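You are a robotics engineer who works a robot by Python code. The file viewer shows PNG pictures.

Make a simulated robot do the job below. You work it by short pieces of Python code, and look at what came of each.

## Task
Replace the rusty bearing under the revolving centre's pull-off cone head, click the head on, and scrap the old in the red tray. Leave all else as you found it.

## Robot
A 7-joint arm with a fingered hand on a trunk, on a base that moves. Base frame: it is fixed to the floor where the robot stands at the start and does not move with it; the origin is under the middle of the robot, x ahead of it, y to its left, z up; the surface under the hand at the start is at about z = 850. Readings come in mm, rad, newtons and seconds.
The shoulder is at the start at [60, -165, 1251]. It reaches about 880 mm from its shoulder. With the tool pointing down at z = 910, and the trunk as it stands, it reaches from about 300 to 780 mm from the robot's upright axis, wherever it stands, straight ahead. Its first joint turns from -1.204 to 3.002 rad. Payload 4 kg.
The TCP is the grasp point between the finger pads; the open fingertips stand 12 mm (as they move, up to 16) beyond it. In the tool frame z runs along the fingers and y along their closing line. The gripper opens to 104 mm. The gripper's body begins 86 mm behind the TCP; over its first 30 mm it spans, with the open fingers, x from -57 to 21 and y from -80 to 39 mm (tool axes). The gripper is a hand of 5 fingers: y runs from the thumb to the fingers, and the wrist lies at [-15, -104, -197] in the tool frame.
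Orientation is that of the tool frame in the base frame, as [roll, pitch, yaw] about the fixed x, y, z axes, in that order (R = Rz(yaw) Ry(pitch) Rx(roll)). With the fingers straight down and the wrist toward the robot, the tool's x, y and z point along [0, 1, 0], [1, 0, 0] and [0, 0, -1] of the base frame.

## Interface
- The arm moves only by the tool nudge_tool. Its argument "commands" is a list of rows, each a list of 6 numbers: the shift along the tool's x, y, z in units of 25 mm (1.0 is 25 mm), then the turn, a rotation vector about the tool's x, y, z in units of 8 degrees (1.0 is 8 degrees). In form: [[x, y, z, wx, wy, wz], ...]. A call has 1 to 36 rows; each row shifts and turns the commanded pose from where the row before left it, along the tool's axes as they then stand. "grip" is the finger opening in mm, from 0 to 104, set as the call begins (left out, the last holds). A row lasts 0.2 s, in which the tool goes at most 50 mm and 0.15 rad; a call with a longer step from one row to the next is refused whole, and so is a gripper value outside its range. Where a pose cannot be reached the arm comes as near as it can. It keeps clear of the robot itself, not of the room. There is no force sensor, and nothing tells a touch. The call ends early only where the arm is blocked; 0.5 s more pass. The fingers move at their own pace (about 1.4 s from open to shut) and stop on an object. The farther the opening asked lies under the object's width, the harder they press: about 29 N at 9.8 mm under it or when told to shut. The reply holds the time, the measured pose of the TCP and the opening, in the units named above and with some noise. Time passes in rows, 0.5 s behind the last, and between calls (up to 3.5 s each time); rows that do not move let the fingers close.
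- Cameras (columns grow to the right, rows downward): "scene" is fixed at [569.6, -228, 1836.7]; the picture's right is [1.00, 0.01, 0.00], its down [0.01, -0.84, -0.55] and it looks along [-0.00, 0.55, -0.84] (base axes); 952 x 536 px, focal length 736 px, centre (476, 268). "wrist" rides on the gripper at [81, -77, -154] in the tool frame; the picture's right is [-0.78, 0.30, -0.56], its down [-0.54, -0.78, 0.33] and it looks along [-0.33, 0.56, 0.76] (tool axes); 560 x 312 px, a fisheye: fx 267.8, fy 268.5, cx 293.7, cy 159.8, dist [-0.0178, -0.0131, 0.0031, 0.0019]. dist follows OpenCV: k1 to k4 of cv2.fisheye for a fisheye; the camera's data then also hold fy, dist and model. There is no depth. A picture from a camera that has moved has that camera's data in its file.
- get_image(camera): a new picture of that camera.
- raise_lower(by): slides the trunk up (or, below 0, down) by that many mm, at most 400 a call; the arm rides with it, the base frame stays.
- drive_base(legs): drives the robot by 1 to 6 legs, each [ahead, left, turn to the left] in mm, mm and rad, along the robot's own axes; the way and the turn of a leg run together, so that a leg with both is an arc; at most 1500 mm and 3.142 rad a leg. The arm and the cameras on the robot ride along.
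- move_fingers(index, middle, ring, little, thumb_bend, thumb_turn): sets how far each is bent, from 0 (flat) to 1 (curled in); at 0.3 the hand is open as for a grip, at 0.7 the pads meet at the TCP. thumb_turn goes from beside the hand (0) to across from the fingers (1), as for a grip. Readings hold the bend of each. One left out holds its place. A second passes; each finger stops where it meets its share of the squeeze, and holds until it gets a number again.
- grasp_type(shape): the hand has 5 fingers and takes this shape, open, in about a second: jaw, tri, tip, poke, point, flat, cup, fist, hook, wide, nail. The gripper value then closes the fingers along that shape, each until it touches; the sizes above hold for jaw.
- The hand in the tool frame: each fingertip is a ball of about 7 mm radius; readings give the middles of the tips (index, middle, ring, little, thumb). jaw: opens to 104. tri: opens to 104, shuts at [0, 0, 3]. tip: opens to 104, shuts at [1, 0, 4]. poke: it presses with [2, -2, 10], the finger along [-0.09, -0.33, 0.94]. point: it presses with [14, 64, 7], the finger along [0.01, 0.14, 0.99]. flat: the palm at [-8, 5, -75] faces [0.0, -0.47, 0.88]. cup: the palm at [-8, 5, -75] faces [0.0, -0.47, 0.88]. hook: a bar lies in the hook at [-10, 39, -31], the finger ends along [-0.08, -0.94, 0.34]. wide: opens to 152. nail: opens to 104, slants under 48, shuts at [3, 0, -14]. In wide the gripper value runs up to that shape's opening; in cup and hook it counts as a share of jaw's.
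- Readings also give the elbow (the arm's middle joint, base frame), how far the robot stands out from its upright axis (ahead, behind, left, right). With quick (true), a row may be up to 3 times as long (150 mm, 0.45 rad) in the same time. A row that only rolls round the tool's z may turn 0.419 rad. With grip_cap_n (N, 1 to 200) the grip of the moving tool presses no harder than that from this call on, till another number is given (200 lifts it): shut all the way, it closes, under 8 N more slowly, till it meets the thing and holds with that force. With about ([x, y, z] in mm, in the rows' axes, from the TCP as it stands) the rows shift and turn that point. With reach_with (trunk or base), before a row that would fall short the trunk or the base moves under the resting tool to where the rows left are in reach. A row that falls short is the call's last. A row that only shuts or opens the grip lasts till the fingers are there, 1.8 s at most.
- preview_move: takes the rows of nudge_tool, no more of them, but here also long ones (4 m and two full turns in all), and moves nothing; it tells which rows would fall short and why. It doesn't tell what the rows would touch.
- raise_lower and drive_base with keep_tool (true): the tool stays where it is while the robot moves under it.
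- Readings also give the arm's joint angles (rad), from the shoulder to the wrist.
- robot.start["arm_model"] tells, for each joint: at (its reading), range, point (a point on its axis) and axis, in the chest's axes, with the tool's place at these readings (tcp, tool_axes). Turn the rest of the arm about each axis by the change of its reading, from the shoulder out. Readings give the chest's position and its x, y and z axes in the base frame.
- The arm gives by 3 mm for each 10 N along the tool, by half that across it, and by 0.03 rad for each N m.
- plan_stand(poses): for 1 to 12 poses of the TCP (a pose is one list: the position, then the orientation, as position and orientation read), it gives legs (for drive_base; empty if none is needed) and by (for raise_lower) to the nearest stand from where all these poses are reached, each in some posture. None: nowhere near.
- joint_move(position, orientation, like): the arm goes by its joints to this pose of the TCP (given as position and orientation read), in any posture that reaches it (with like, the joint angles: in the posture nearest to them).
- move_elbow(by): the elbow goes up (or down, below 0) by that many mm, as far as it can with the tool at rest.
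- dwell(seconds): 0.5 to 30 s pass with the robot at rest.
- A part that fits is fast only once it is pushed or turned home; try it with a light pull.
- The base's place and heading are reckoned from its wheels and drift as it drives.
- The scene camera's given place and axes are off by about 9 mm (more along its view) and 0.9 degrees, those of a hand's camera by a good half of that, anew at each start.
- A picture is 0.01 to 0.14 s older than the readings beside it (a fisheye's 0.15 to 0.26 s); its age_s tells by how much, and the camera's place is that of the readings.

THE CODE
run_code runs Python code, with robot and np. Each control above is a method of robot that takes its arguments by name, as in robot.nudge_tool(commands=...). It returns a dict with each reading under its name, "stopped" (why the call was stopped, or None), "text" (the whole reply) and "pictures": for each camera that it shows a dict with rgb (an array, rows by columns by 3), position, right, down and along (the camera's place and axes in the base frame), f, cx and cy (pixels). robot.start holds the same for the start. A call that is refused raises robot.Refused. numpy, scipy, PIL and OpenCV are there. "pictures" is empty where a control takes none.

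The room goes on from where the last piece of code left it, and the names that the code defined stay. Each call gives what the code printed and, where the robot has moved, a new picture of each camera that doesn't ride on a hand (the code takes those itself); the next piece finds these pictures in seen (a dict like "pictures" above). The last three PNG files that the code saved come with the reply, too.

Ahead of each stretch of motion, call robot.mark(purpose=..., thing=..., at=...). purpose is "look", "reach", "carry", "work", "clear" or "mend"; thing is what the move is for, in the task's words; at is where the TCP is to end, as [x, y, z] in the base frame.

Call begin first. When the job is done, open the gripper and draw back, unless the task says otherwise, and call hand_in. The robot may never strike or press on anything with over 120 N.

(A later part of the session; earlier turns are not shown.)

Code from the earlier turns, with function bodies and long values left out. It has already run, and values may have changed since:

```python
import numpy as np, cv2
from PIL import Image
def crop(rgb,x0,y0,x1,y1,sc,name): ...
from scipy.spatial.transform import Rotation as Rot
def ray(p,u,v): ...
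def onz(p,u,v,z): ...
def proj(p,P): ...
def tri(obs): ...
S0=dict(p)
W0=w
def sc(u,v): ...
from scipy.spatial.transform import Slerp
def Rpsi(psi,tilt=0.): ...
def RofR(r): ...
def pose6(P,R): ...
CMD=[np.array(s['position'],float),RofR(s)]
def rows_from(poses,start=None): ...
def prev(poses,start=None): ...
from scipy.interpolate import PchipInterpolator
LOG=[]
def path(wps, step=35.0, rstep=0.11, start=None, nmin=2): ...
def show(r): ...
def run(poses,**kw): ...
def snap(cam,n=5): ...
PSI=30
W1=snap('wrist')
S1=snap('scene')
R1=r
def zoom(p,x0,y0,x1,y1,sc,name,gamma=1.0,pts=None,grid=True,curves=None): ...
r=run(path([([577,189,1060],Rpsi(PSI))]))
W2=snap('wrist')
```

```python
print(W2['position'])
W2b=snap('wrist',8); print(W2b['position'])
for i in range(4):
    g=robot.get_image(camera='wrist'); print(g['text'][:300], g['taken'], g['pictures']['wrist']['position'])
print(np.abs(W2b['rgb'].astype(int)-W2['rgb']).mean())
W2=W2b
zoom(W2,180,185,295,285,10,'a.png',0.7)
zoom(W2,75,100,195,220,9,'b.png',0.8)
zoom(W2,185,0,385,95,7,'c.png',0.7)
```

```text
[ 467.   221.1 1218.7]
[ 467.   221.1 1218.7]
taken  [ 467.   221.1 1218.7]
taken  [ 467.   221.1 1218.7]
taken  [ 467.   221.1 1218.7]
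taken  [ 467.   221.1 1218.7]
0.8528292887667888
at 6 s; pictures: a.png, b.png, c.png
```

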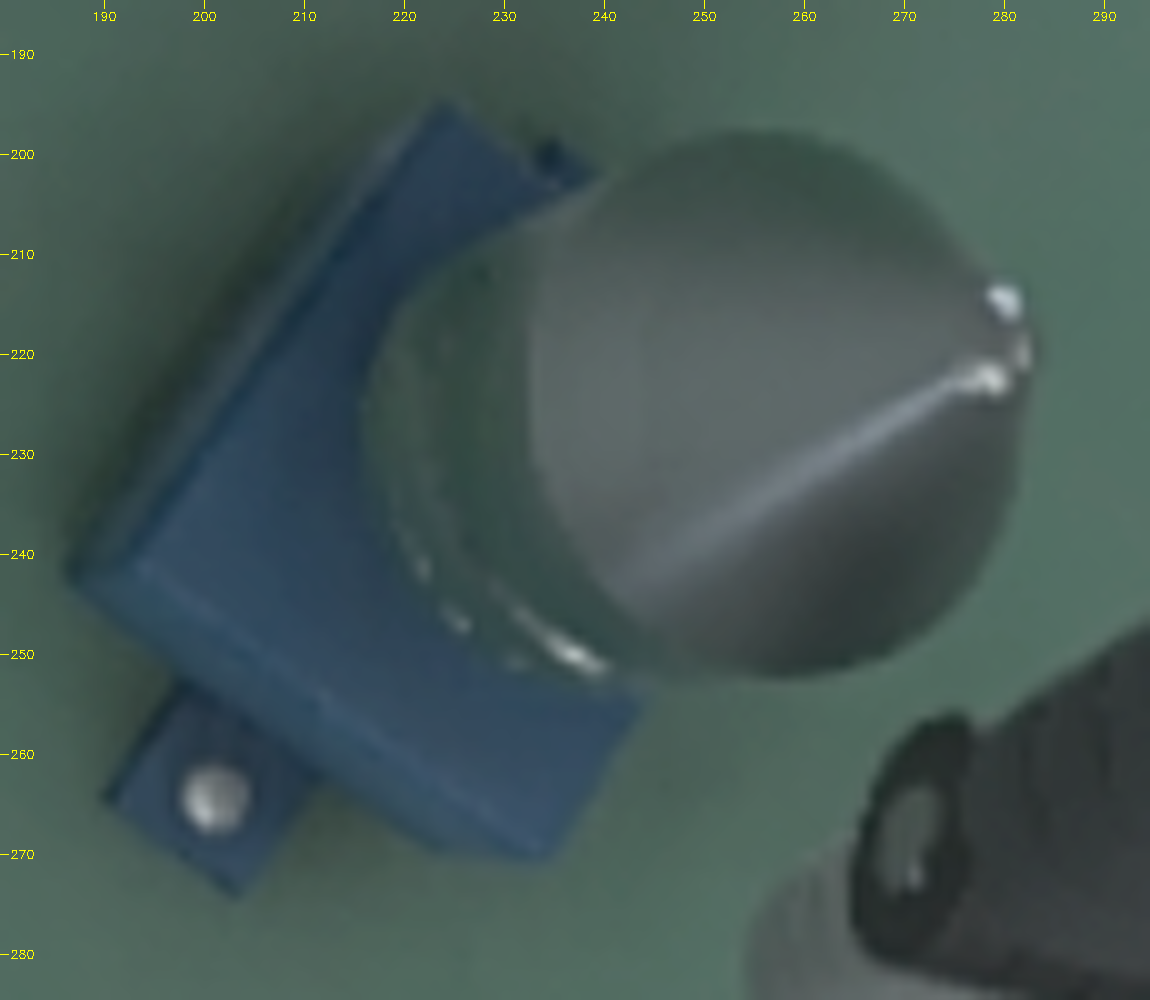

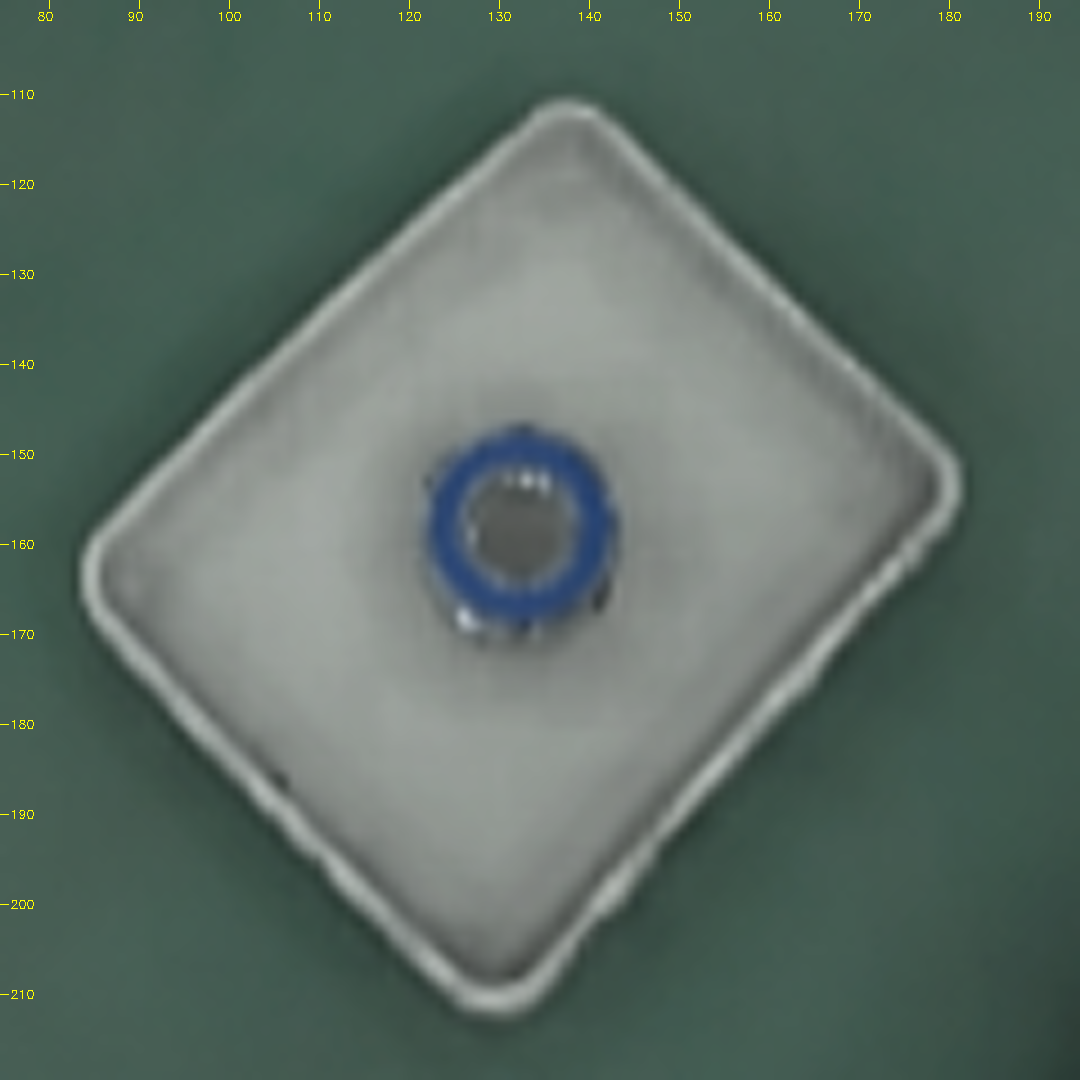

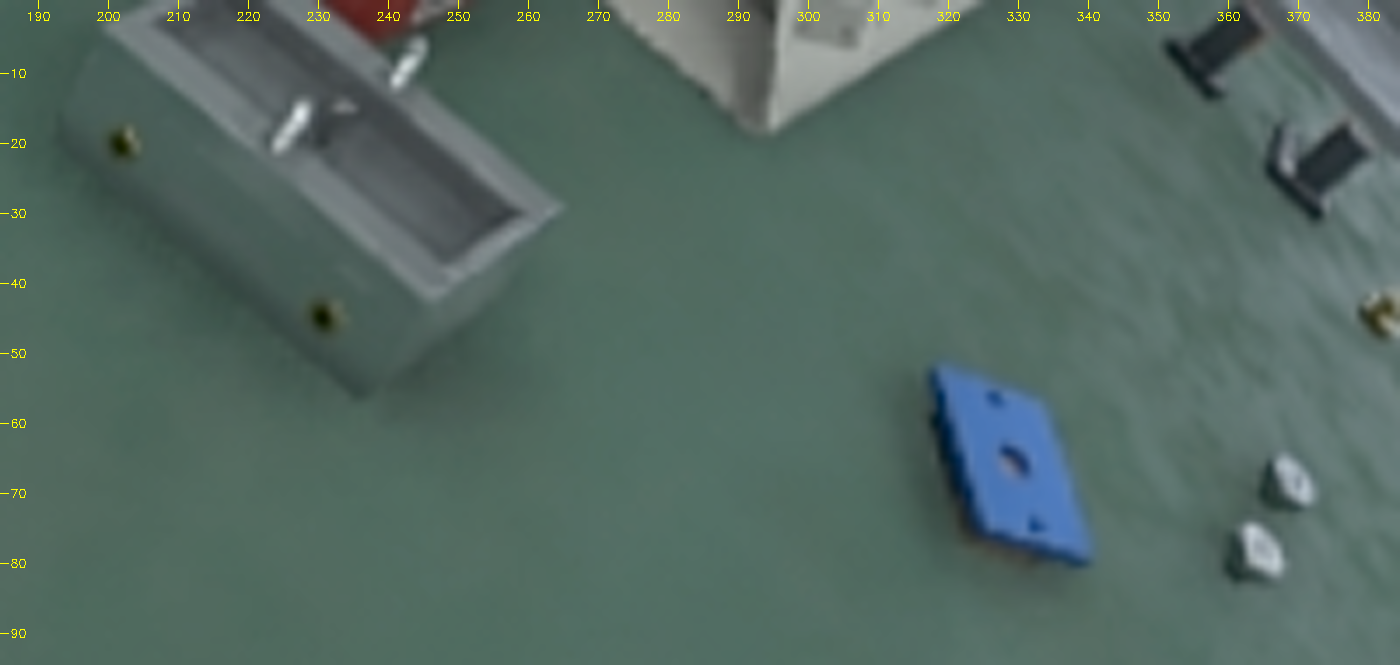

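```python
r=robot.dwell(seconds=0.5); show(r); R2=r
W2c=snap('wrist',8); print(W2c['position'], np.abs(W2c['rgb'].astype(int)-W2['rgb']).mean())
def shift(a,b,box):
    x0,y0,x1,y1=box
    A=cv2.cvtColor(a['rgb'][y0:y1,x0:x1],cv2.COLOR_RGB2GRAY).astype(np.float32);B=cv2.cvtColor(b['rgb'][y0:y1,x0:x1],cv2.COLOR_RGB2GRAY).astype(np.float32)
    M=np.eye(2,3,dtype=np.float32); cc,M=cv2.findTransformECC(A,B,M,cv2.MOTION_TRANSLATION,(3,100,1e-5),None,1); return M[:,2].round(2).tolist()
print(shift(W2,W2c,(75,100,195,220)),shift(W2,W2c,(300,40,380,90)),shift(W2,W2c,(185,190,285,250)))
W2old=W2; W2=W2c
zoom(W1,130,105,225,205,10,'a.png',0.8)
zoom(W1,185,0,385,95,7,'b.png',0.7)
zoom(S0,575,140,935,345,4,'c.png',0.7)
```

```text
t 6.4 stopped None pos [576.7, 189.9, 1063.1] cmd [ 577.  189. 1060.] rot err [-0.1, -0.29, -0.08] grip 102.0
  tips [[7.3, 58.0, 3.1], [-9.4, 59.0, 4.0], [-25.3, -7.9, -55.2], [-36.2, -8.3, -62.3], [0.5, -60.4, 1.9]] bend [0.31, 0.3, 0.95, 0.96, 0.3, 0.97] q [1.806, 0.086, -1.836, 1.466, 1.269, -0.953, 1.035]
[ 466.9  221.3 1218.5] 4.537635454822955
[-2.630000114440918, -0.11999999731779099] [-0.5899999737739563, 1.2200000286102295] [-2.0199999809265137, 0.9800000190734863]
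at 6 s; pictures: scene, a.png, b.png, c.png
```

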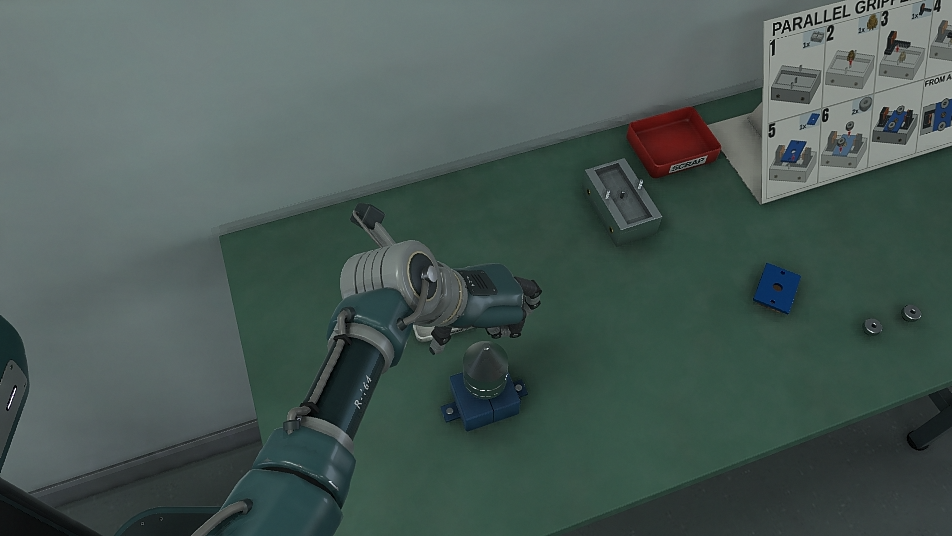

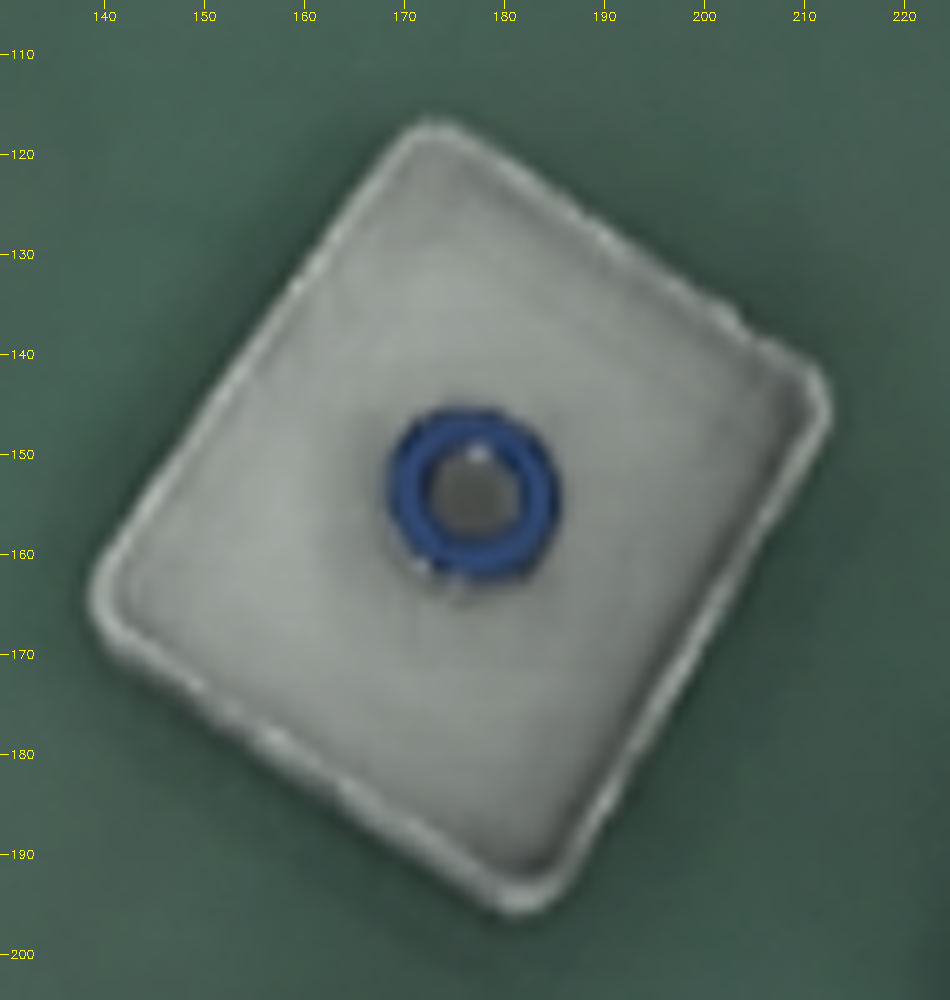

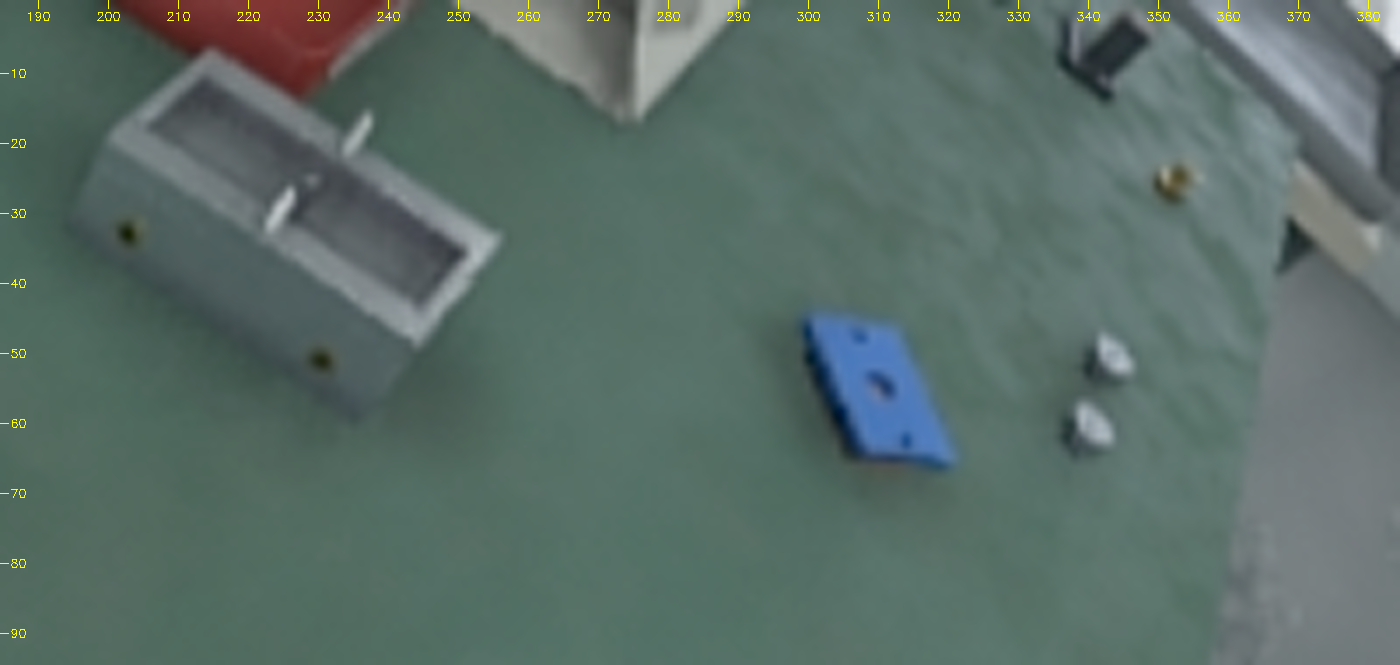

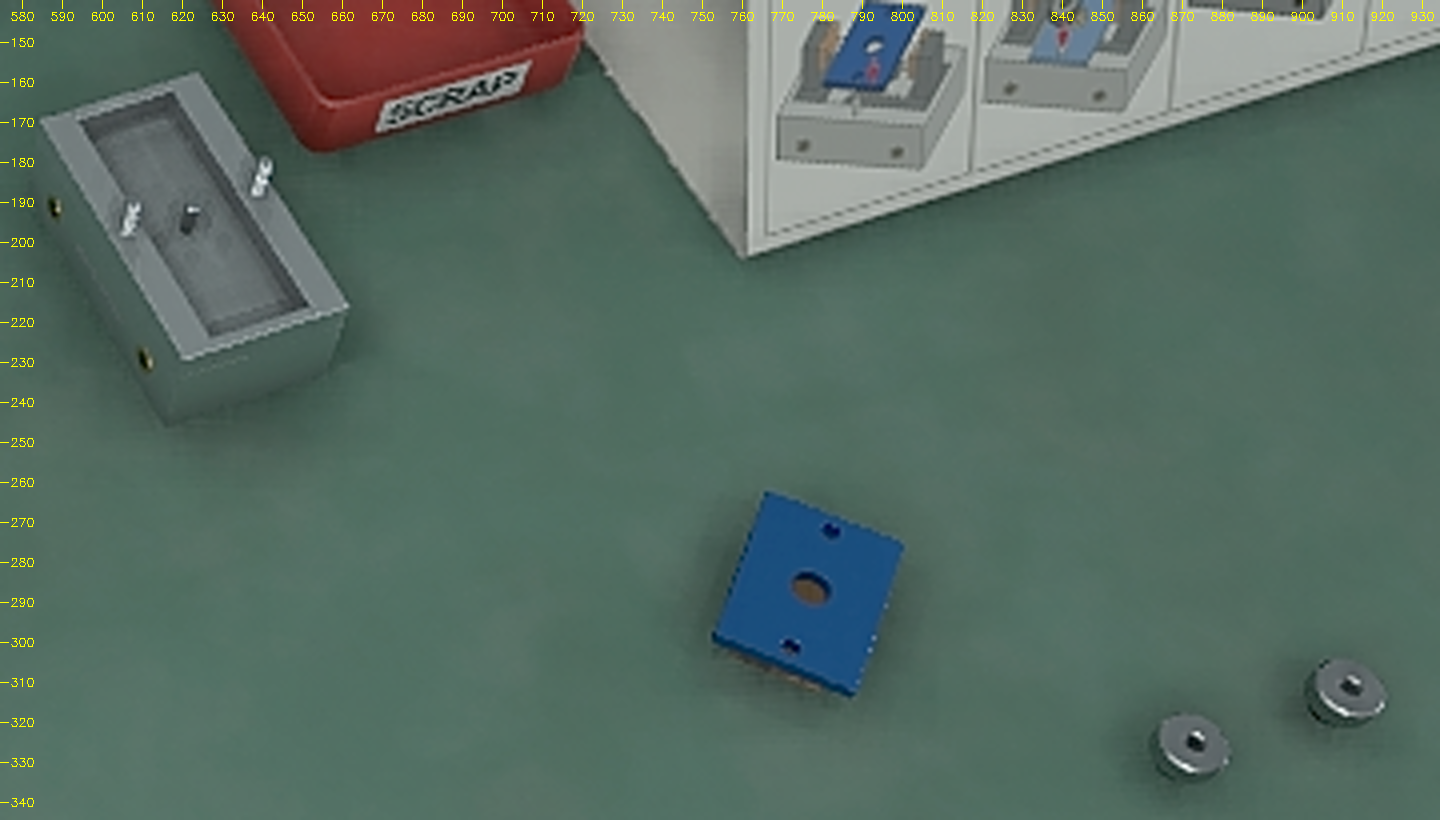

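```python
zoom(W0,185,0,315,60,10,'a.png',0.7)
zoom(W0,190,75,320,155,10,'b.png',0.7)
zoom(W2,245,115,400,300,6,'c.png',0.6)
```

```text
at 6 s; pictures: a.png, b.png, c.png
```

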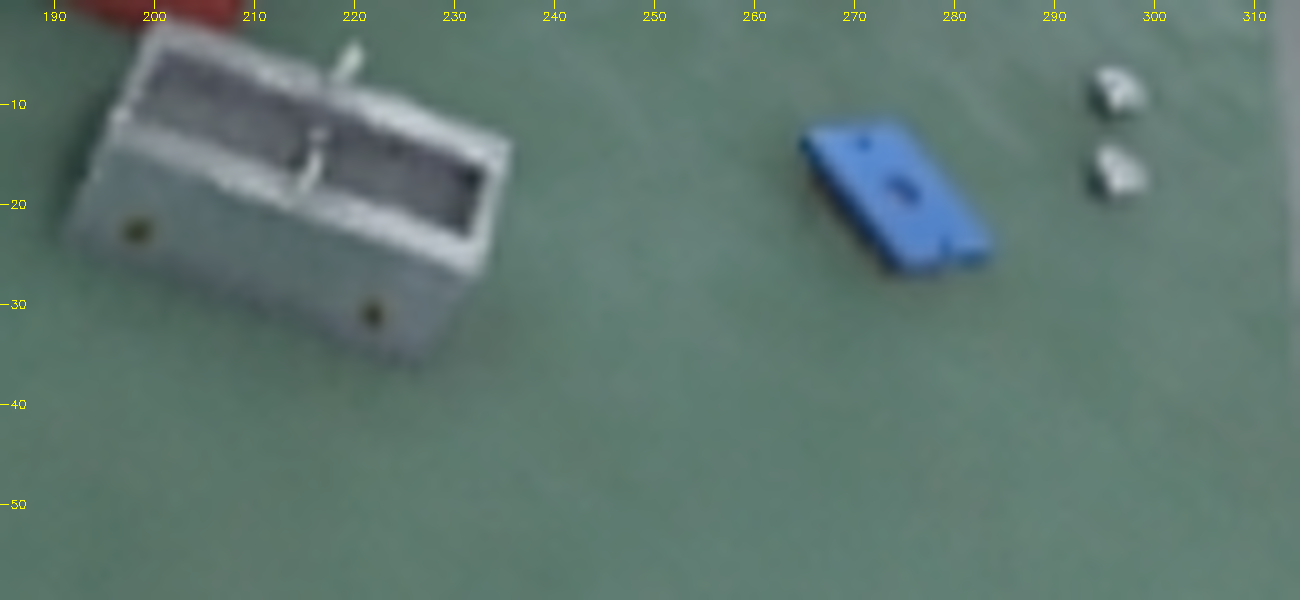

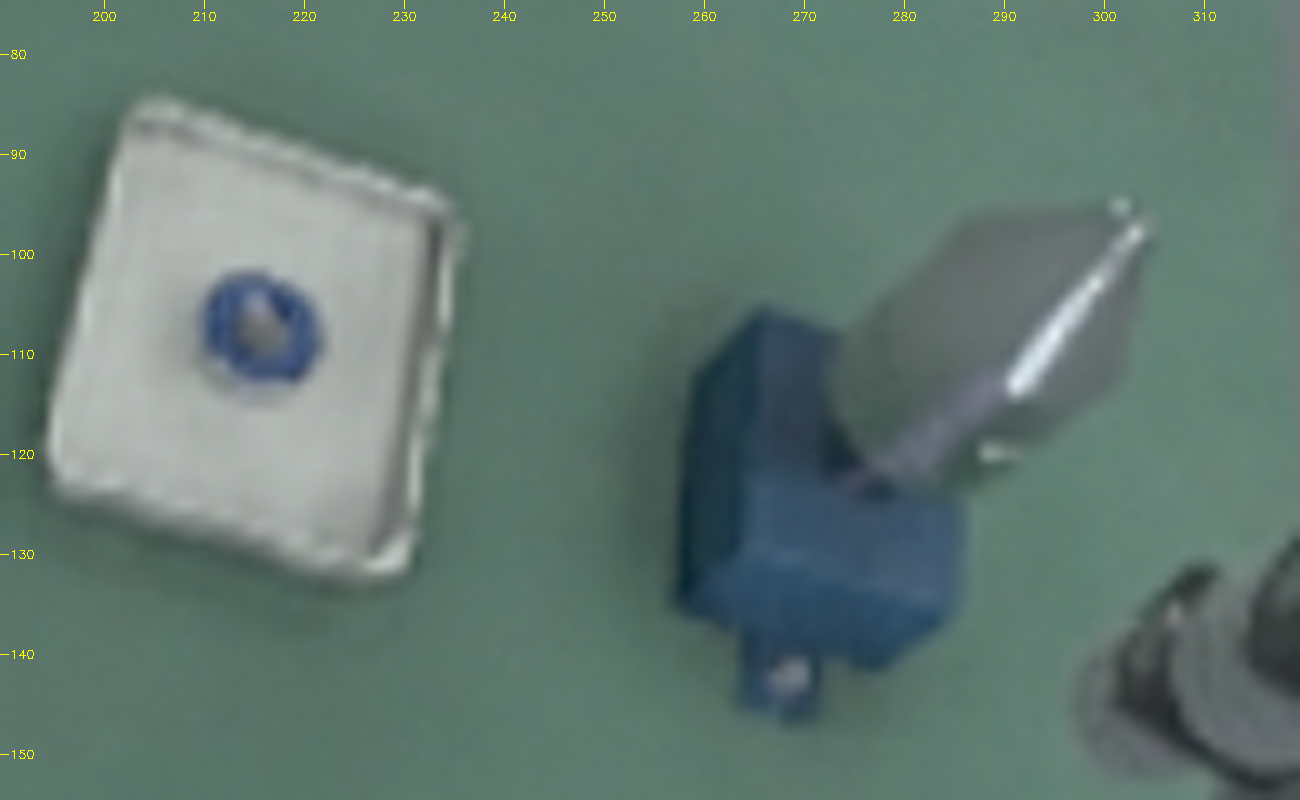

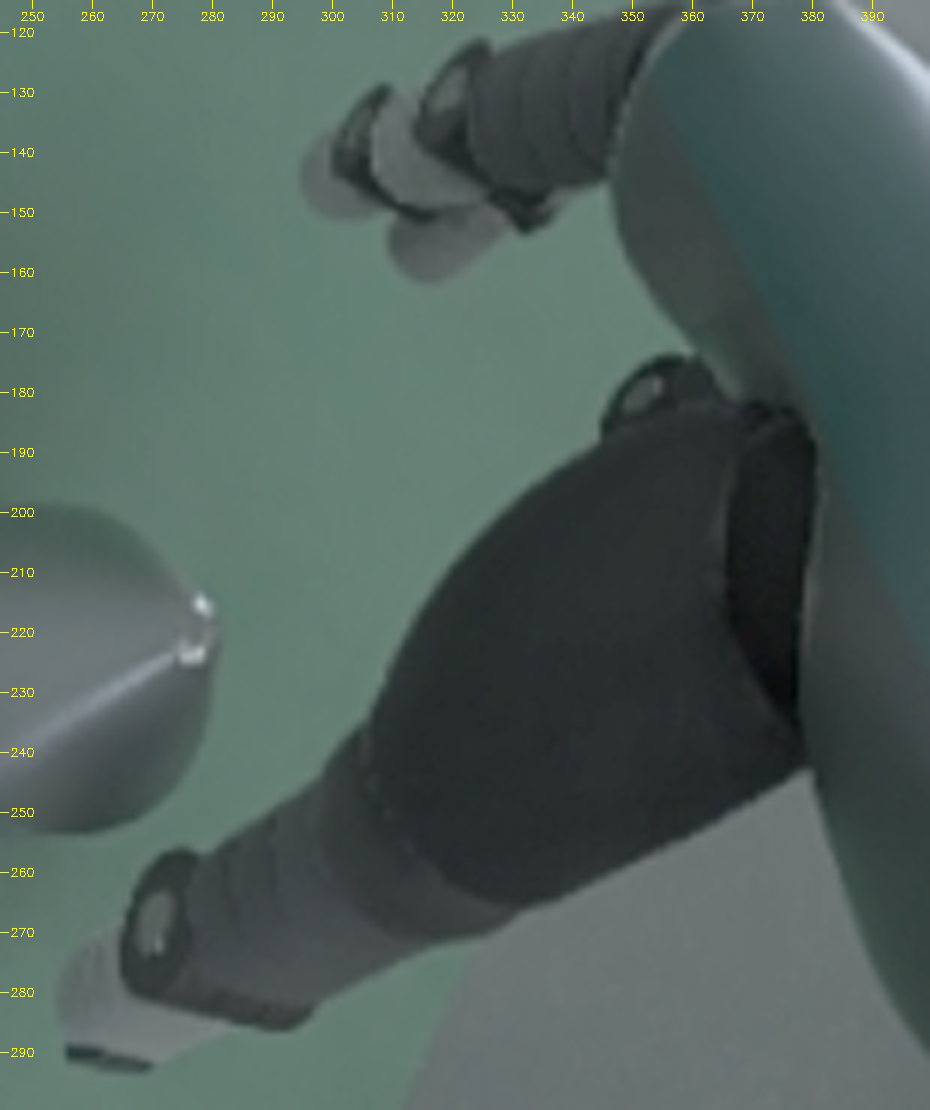

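```python
from scipy.optimize import least_squares
OBS={}
OBS['W2old']=dict(boltL=(201.2,264.3),tNW=(193,241.2),tNE=(224.5,194.8),tSW=(234,270.5),bNW=(186,242),tip=(278.5,218),brg=(132.2,158.0),br1=(202,20),br2=(230.8,44.8),hnl=(246.5,42.5),hnr=(265,29.2),hfl=(199,3.3),poster=(294.5,18.7),h1=(326.7,56.5),h2=(332.6,74.5),hc=(329.4,65.3),k1=(364.6,78),k2=(369.3,68.2))
OBS['W1']=dict(boltL=(241.2,225.1),tNW=(236,206.5),tNE=(251.8,169.8),tSW=(267.3,224.2),bNW=(227,210.3),bSW=(257,227.3),tip=(301.3,176.3),brg=(177,153.9),br1=(202.8,32.8),br2=(230.4,51),hnl=(244.2,48.8),hnr=(256.2,33.5),hfl=(200,18.6),hfr=(214.6,6.5),poster=(275,17.3),h1=(307.3,47.5),h2=(314,62.4),hc=(310.2,54.7),k1=(340.8,60),k2=(343.6,50.3))
OBS['S']=dict(boltL=(449.3,410.3),tNW=(449.5,376.3),tSW=(465.3,419.5),bSW=(466.3,431.3),tip=(486,346.2),brg=(446.3,301.3),br1=(588,191.3),br2=(610.7,229.2),hnl=(620.7,229.2),hnr=(661.7,216.3),hfl=(584.3,168.8),hfr=(623.7,157.5),poster=(761,204),h1=(782.2,272.2),h2=(772.2,301),hc=(777,286.6),k1=(872.7,325.3),k2=(911.5,311.3),corner=(219.5,236))
OBS['W0']=dict(boltL=(268.5,142.2),tNW=(263.7,129.7),tNE=(265.7,105),tSW=(285.7,135.2),bNW=(256.7,135.5),bSW=(277.5,142),tip=(302.3,96.5),brg=(215.8,107.3),br1=(198.2,22.7),br2=(221.8,31),hnl=(232.7,27),hnr=(236,14),hfl=(194.8,12.7),hfr=(200,1.8),h1=(271,13.9),h2=(279,24.3),hc=(274.9,18.6),k1=(296.6,16.4),k2=(296.6,8.2),corner=(90.5,205.5))
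def xfer(a,b,uv,h=9):
    u,v=int(round(uv[0])),int(round(uv[1])); x0,y0,x1,y1=max(u-h,0),max(v-h,0),u+h+1,v+h+1
    A=a['rgb'][y0:y1,x0:x1].astype(np.float32)
    best=None
    f=lambda d:(cv2.warpAffine(b['rgb'].astype(np.float32),np.array([[1,0,x0+d[0]],[0,1,y0+d[1]]]),(x1-x0,y1-y0),flags=cv2.INTER_CUBIC|cv2.WARP_INVERSE_MAP,borderMode=cv2.BORDER_REPLICATE))
    for dx in np.arange(-4,4.1,1):
        for dy in np.arange(-4,4.1,1):
            B=f((dx,dy));e=np.var(A-B)
            if best is None or e<best[0]: best=(e,dx,dy)
    _,cx,cy=best
    for dx in cx+np.arange(-.7,.71,.1):
        for dy in cy+np.arange(-.7,.71,.1):
            B=f((dx,dy));e=np.var(A-B)
            if e<best[0]: best=(e,dx,dy)
    return (uv[0]+best[1],uv[1]+best[2])
OBS['W2']={k:xfer(W2old,W2,v) for k,v in OBS['W2old'].items()}
VIEWS={'S':(S0,None),'W0':(W0,(0.4,0.1)),'W1':(W1,(5,0.6)),'W2':(W2,(0.4,0.1))}
def camR(p): 
    M=np.stack([p['right'],p['down'],p['along']],1); U,_,Vt=np.linalg.svd(M); return U@Vt
def adj(p,d):
    q=dict(p);R=camR(p);q['position']=np.array(p['position'])+R@d[:3];R2=R@Rot.from_rotvec(np.radians(d[3:6])).as_matrix()
    q['right'],q['down'],q['along']=R2.T; return q
# nominal wrist camera in the tool frame
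Rt=RofR(R2);Pt=np.array(R2['position'])
WT=dict(W2); WT['position']=Rt.T@(W2['position']-Pt); WT['right'],WT['down'],WT['along']=(Rt.T@camR(W2)).T
print(WT['position'],np.round(camR(WT),4).tolist())
TIPS=[((7.3,58,3.1),(302.3,144)),((-9.4,59,4),(316.7,154.5)),((0.5,-60.4,1.9),(265.3,280.5))]
print(proj(WT,[t[0] for t in TIPS]))
SOBS=[(np.array(R1['position'])+RofR(R1)@np.array([0.5,-60.4,1.9]),(318.5,290),1.5),(np.array(R1['position'])+RofR(R1)@np.array([-9.4,59,4]),(425.3,266),1.5)]
def BA():
    global DS,DW,PTS,DV
    names=sorted({k for v in VIEWS for k in OBS[v]}); names=[n for n in names if sum(n in OBS[v] for v in VIEWS)>1]
    wv=[v for v in VIEWS if VIEWS[v][1]]
    X0=[tri([(VIEWS[v][0],*OBS[v][n]) for v in VIEWS if n in OBS[v]])[0] for n in names]
    def res(x,rep=False):
        ds,dw=x[:6],x[6:12]; dv=x[12:12+6*len(wv)].reshape(-1,6); X=dict(zip(names,x[12+6*len(wv):].reshape(-1,3)))
        out=[ds/np.array([5,5,9,.55,.55,.55]),dw/np.array([3,3,5,.35,.35,.35])]
        for v in VIEWS:
            p,sg=VIEWS[v]
            if sg is None: q=adj(p,ds)
            else:
                d=dv[wv.index(v)]; q=adj(adj(p,d),dw); out.append(d/np.repeat(sg,3))
            ns=[n for n in OBS[v] if n in X]
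            e=proj(q,[X[n] for n in ns])-np.array([OBS[v][n] for n in ns]); out.append(e.ravel()/0.4)
            if rep: print(v,'rms',np.sqrt((e**2).mean()).round(2),[(n,ee.round(1).tolist()) for n,ee in zip(ns,e) if np.abs(ee).max()>0.8])
        e=proj(adj(WT,dw),[t[0] for t in TIPS])-np.array([t[1] for t in TIPS]); out.append(e.ravel()/0.6)
        if rep: print('tips',e.round(1).tolist())
        for P,uv,sg in SOBS:
            e=proj(adj(S0,ds),P)[0]-uv; out.append(e/sg)
            if rep: print('stip',e)
        zs=np.array([X[n][2] for n in('bNW','bSW','poster','corner')]); out.append((zs-zs.mean())/1.5)
        zs=np.array([X[n][2] for n in('tNW','tSW','tNE')]); out.append((zs-zs.mean())/0.7)
        return np.concatenate(out)
    sol=least_squares(res,np.r_[np.zeros(12+6*len(wv)),np.ravel(X0)],loss='soft_l1',f_scale=2)
    x=sol.x; res(x,True); DS,DW=x[:6],x[6:12]; DV=dict(zip(wv,x[12:12+6*len(wv)].reshape(-1,6)))
    C=np.linalg.inv(sol.jac.T@sol.jac); sd=np.sqrt(np.diag(C))
    PTS=dict(zip(names,x[12+6*len(wv):].reshape(-1,3)))
    print('DS',DS.round(2).tolist(),'DW',DW.round(2).tolist(),'sd',sd[6:12].round(2).tolist()); print({k:v.round(2).tolist() for k,v in DV.items()})
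    for n,sdd in zip(names,sd[12+6*len(wv):].reshape(-1,3)): print(n,PTS[n],sdd)
BA()
```

```text
[  81.4  -78.9 -156. ] [[-0.7763, -0.5346, -0.3339], [0.2958, -0.7768, 0.556], [-0.5566, 0.3329, 0.7611]]
[[305.1 143.1]
 [319.6 153.5]
 [263.2 286.7]]
S rms 0.14 []
W0 rms 0.27 [('tSW', [-0.1, 0.9])]
W1 rms 0.17 []
W2 rms 0.2 []
tips [[0.6, 0.1], [0.2, -0.6], [-0.6, -0.0]]
stip [-1.4  1.1]
stip [-1.   2.3]
DS [1.04, 0.35, -1.49, -0.66, 0.21, 0.24] DW [-0.45, -1.8, -10.96, -0.37, 0.42, 0.42] sd [0.67, 0.76, 1.0, 0.16, 0.15, 0.2]
{'W0': [0.13, 0.05, -0.03, -0.01, 0.04, 0.03], 'W1': [0.06, -0.42, 0.26, -0.08, -0.03, -0.03], 'W2': [-0.16, 0.15, 0.03, -0.07, -0.04, -0.03]}
bNW [534. 199. 851.] [1.2 1.1 2.3]
bSW [557.  134.5 849.8] [1.2 1.2 1.9]
boltL [532.7 162.  857.5] [1.1 1.1 1.9]
br1 [758.2 547.9 866.8] [2.1 1.9 2.5]
br2 [788.7 470.2 865.9] [2.1 1.7 2.3]
brg [525.  336.1 864.3] [1.1 1.2 2.1]
corner [149.6 465.8 850.7] [1.4 2.  2.3]
h1 [1047.2  386.   869.1] [3.  2.  2.5]
h2 [1020.3  333.9  869.5] [2.8 1.9 2.5]
hc [1033.7  360.3  868.7] [2.9 1.9 2.5]
hfl [749.7 569.8 898.5] [2.1 1.9 2.4]
hfr [818.  596.2 896.6] [2.4 2.1 2.5]
hnl [797.2 446.9 897.9] [2.  1.6 2.2]
hnr [865.  472.8 898.2] [2.3 1.7 2.3]
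k1 [1163.5  294.9  865.8] [3.5 2.2 2.7]
k2 [1229.   318.8  865.8] [3.9 2.4 2.9]
poster [1050.3  532.6  852.6] [3.2 2.4 2.5]
tNE [607.1 225.2 893.2] [1.3 1.  1.8]
tNW [533.8 197.9 893.1] [1.  1.  1.7]
tSW [556.6 135.3 893.2] [1.1 1.1 1.7]
tip [ 583.   180.5 1021.7] [1.  0.8 1.4]
at 6 s; pictures: none, as the robot has not moved
```

```python
def circ(c,r,z,n=90): 
    a=np.linspace(0,2*np.pi,n,endpoint=False); return np.stack([c[0]+r*np.cos(a),c[1]+r*np.sin(a),np.full(n,z)],1)
def CW(p): return adj(p,DW)
def CS(p): return adj(p,DS)
def fitcirc(obs,x0,fix=None):
    # obs: list of (cam, [(u,v),...]) ; x=(cx,cy,z,r)
    x0=np.array(x0,float); free=[i for i in range(4) if not(fix and i in fix)]
    def res(y):
        x=x0.copy(); x[free]=y; out=[]
        for p,uvs in obs:
            for u,v in uvs:
                P=onz(p,u,v,x[2]); out.append(np.hypot(P[0]-x[0],P[1]-x[1])-x[3])
        return out
    so=least_squares(res,x0[free]); x=x0.copy(); x[free]=so.x; return x,np.round(so.fun,1)
cW2=adj(adj(W2,DV['W2']),DW); cS=CS(S0); cW1=adj(adj(W1,DV['W1']),DW)
d=np.array([-2.0,1.0])
sh2=np.array([(232.3,222),(233.5,232),(237,240),(243,247),(258,252.3),(268,250.2),(276,244),(255,197.4),(245,199.8),(265,199.5),(236,207)])+d
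shS=[(462.5,362),(507.8,361),(485,340.4),(470,345.5),(500,345.3),(485,382),(470,376.5),(500,376)]
sh1=[(269,185),(271,193),(282,166.5),(276,168.3),(294,201)]
x,e=fitcirc([(cW2,sh2),(cS,shS),(cW1,sh1)],(582.5,180.4,980,29)); print(x,e)
HX=x
for nm,cam,uv in [('hl1',cS,[(482,390),(489,390),(474.5,388),(467,382.5),(500,386)]),('hl2',cS,[(482,396),(488,396),(475,394.3),(469.5,390.5),(496,393)]),('bot',cS,[(485,399),(472,395.3),(498,395.3)]),('hl1',cW2,np.array([(237,250),(232,245.7),(240,251.3)])+d),('hl2',cW2,np.array([(225.5,247),(222,241.3),(231,251)])+d),('bot',cW2,np.array([(215.6,226),(218,238),(224,248.5),(219,216)])+d)]:
    print(nm,fitcirc([(cam,uv)],(x[0],x[1],950,x[3]),fix=(0,1,3)))
cs=[circ(x,x[3],x[2]),circ(x,4,1021.7,20)]
zoom(cW2,180,185,295,285,10,'a.png',0.7,curves=[proj(cW2,c) for c in cs])
zoom(cS,435,330,535,440,10,'b.png',0.6,curves=[proj(cS,c) for c in cs])
```

```text
[582.1 180.4 980.2  29. ] [-0.9 -0.7 -0.3  0.  -0.2 -0.2 -0.  -0.1 -0.3  0.2  0.2 -0.1  0.2  0.2
  0.1  0.5  0.4  0.1 -0.7  0.1  1.6 -0.  -0.5  0.3]
hl1 (array([582.1, 180.4, 952.4,  29. ]), array([-0.5, -0.3, -0.2,  0.3,  1. ]))
hl2 (array([582.1, 180.4, 933.9,  29. ]), array([-0. ,  0. ,  0.3,  0.1, -0.4]))
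bot (array([582.1, 180.4, 923.8,  29. ]), array([-0.3, -0.1,  0.4]))
hl1 (array([582.1, 180.4, 956.8,  29. ]), array([ 0.2, -0.1, -0. ]))
hl2 (array([582.1, 180.4, 936.6,  29. ]), array([ 0.4, -0.5,  0.3]))
bot (array([582.1, 180.4, 928.3,  29. ]), array([ 0.1, -0.7,  0.7,  0. ]))
at 6 s; pictures: a.png, b.png
```

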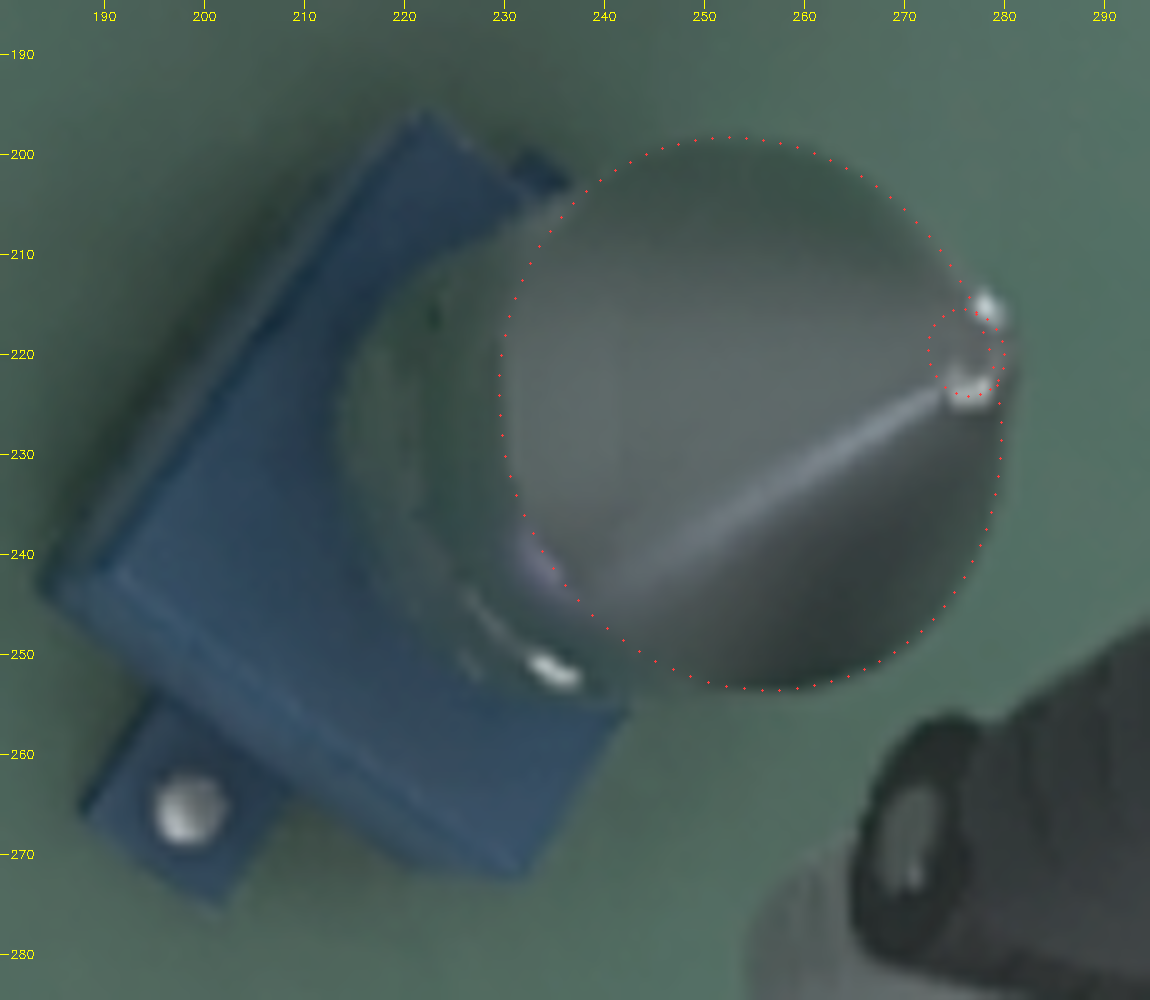

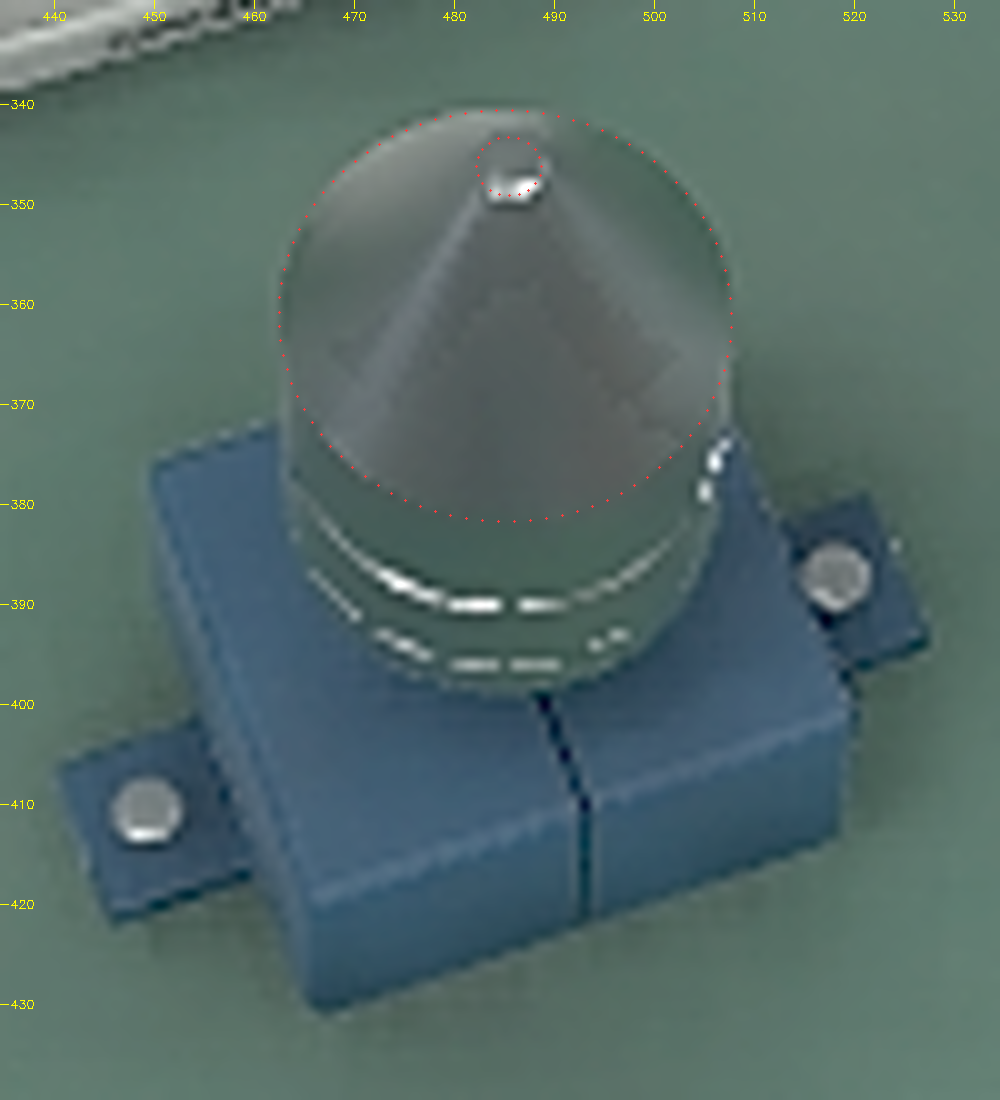

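```python
AX=np.array([582.2,180.4]); RG=Rpsi(PSI)
def tcp_for(xy,off,z,R=None):
    R=RG if R is None else R
    return np.array([xy[0],xy[1],z])-R@np.array([off[0],off[1],0])
def hold(poses,n=2): return poses+[poses[-1]]*n
G=tcp_for(AX,(-0.5,-0.5),975)
robot.mark(purpose='reach',thing='cone head',at=G.tolist())
r=run(hold(path([(G+[0,0,45],RG),(G-[0,0.4,1.5],RG)],step=22)),grip=80)
W3=snap('wrist'); S3=snap('scene'); R3=r
c=CW(W3)
zoom(c,230,120,400,290,6,'a.png',0.7,curves=[proj(c,k) for k in [circ(AX,29,980.2),circ(AX,29,955)]])
zoom(S3,420,290,550,440,7,'b.png',0.6)
```

```text
t 8.1 stopped None pos [582.1, 178.4, 974.7] cmd [582.4 180.7 973.5] rot err [-0.0, -0.11, 0.03] grip 78.7
  tips [[9.0, 46.9, 4.2], [-9.2, 47.3, 4.7], [-25.1, -6.5, -54.8], [-36.2, -8.3, -62.3], [-0.3, -47.6, 3.0]] bend [0.39, 0.39, 0.95, 0.96, 0.4, 0.99] q [1.66, 0.086, -1.922, 1.443, 1.096, -0.857, 1.114]
at 8 s; pictures: scene, a.png, b.png
```

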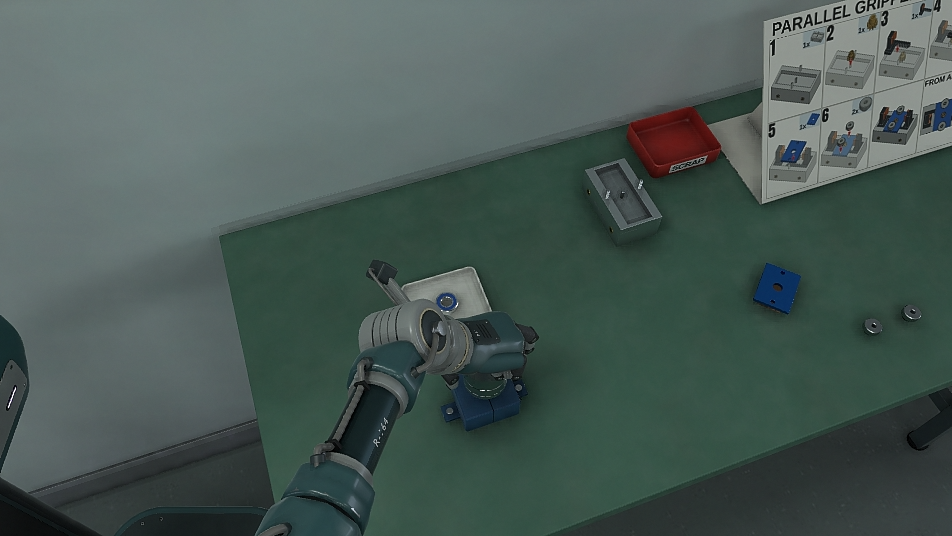

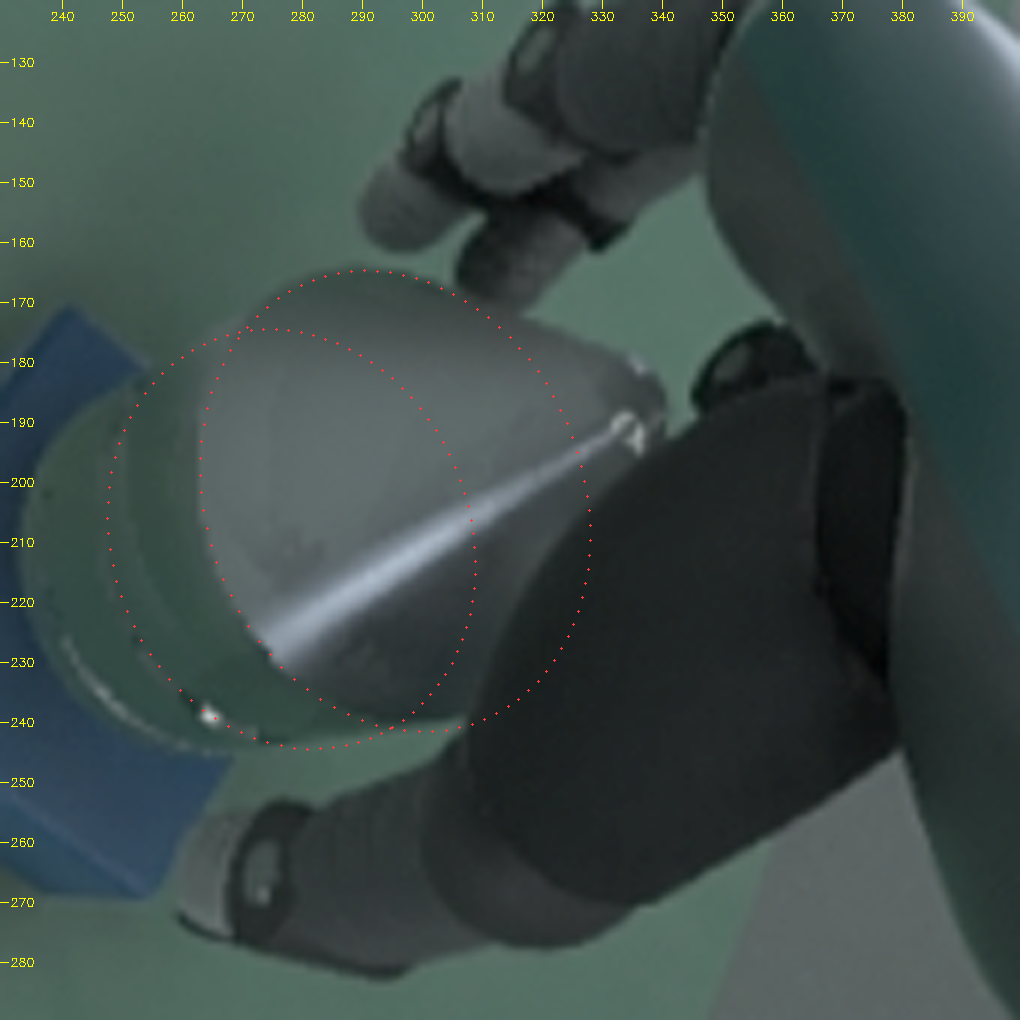

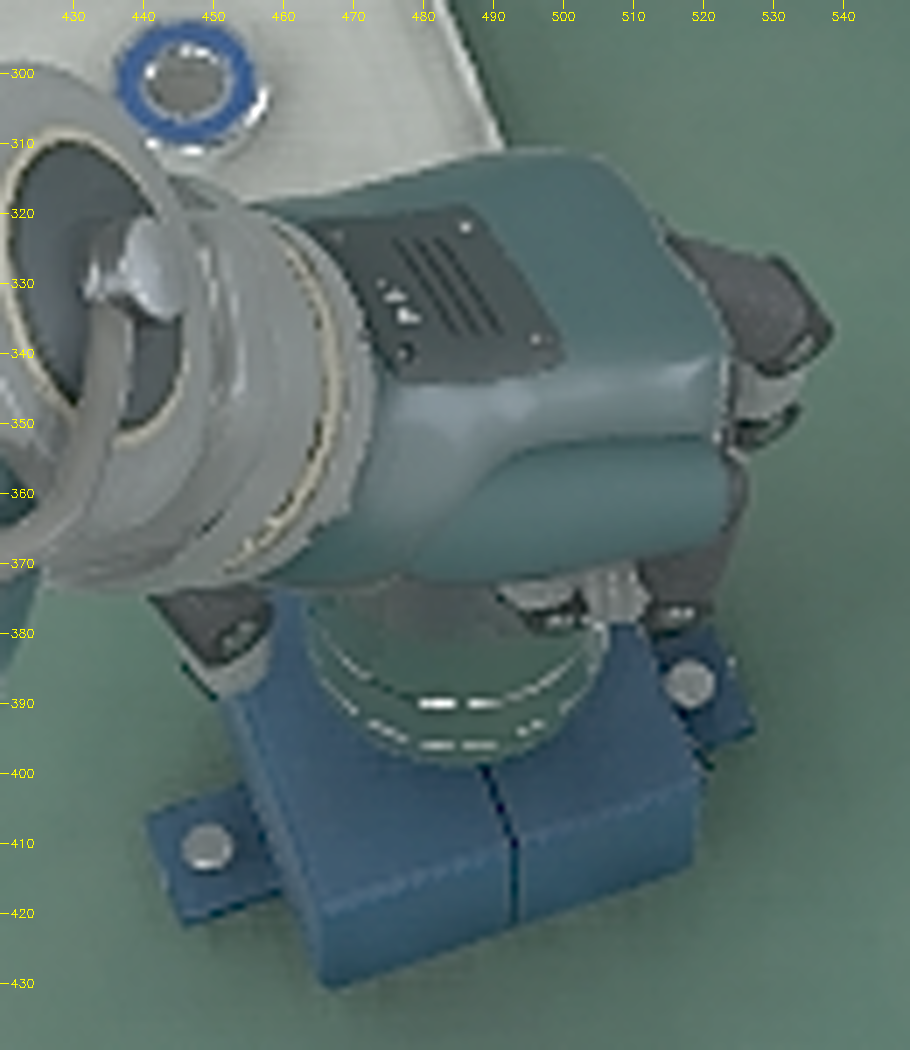

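```python
r=run(hold([(CMD[0]+[0.2,2.0,-1.8],RG)],1),grip=70)
r=run([(CMD[0].copy(),RG)]*2,grip=0)
G_head=CMD[0].copy(); R4=r
W4=snap('wrist'); S4=snap('scene')
c=CW(W4)
zoom(c,230,120,400,290,6,'a.png',0.7,curves=[proj(c,k) for k in [circ(AX,29,980.2),circ(AX,29,955)]])
```

```text
t 9.0 stopped None pos [582.8, 180.3, 972.4] cmd [582.6 182.7 971.7] rot err [-0.0, -0.11, 0.03] grip 69.2
  tips [[9.3, 41.9, 4.3], [-7.8, 42.4, 3.9], [-25.1, -6.5, -54.8], [-36.2, -8.3, -62.3], [0.6, -41.8, 3.7]] bend [0.43, 0.43, 0.95, 0.96, 0.44, 0.99] q [1.655, 0.079, -1.922, 1.435, 1.094, -0.855, 1.114]
t 10.5 stopped None pos [582.5, 180.1, 972.2] cmd [582.6 182.7 971.7] rot err [-0.0, -0.11, 0.03] grip 46.6
  tips [[8.0, 32.3, 3.6], [-10.0, 32.0, 3.7], [-25.2, -7.1, -59.4], [-36.4, -8.4, -64.9], [-0.5, -31.1, 2.9]] bend [0.51, 0.51, 0.97, 0.99, 0.55, 1.0] q [1.655, 0.079, -1.922, 1.435, 1.094, -0.855, 1.114]
at 10 s; pictures: scene, a.png
```

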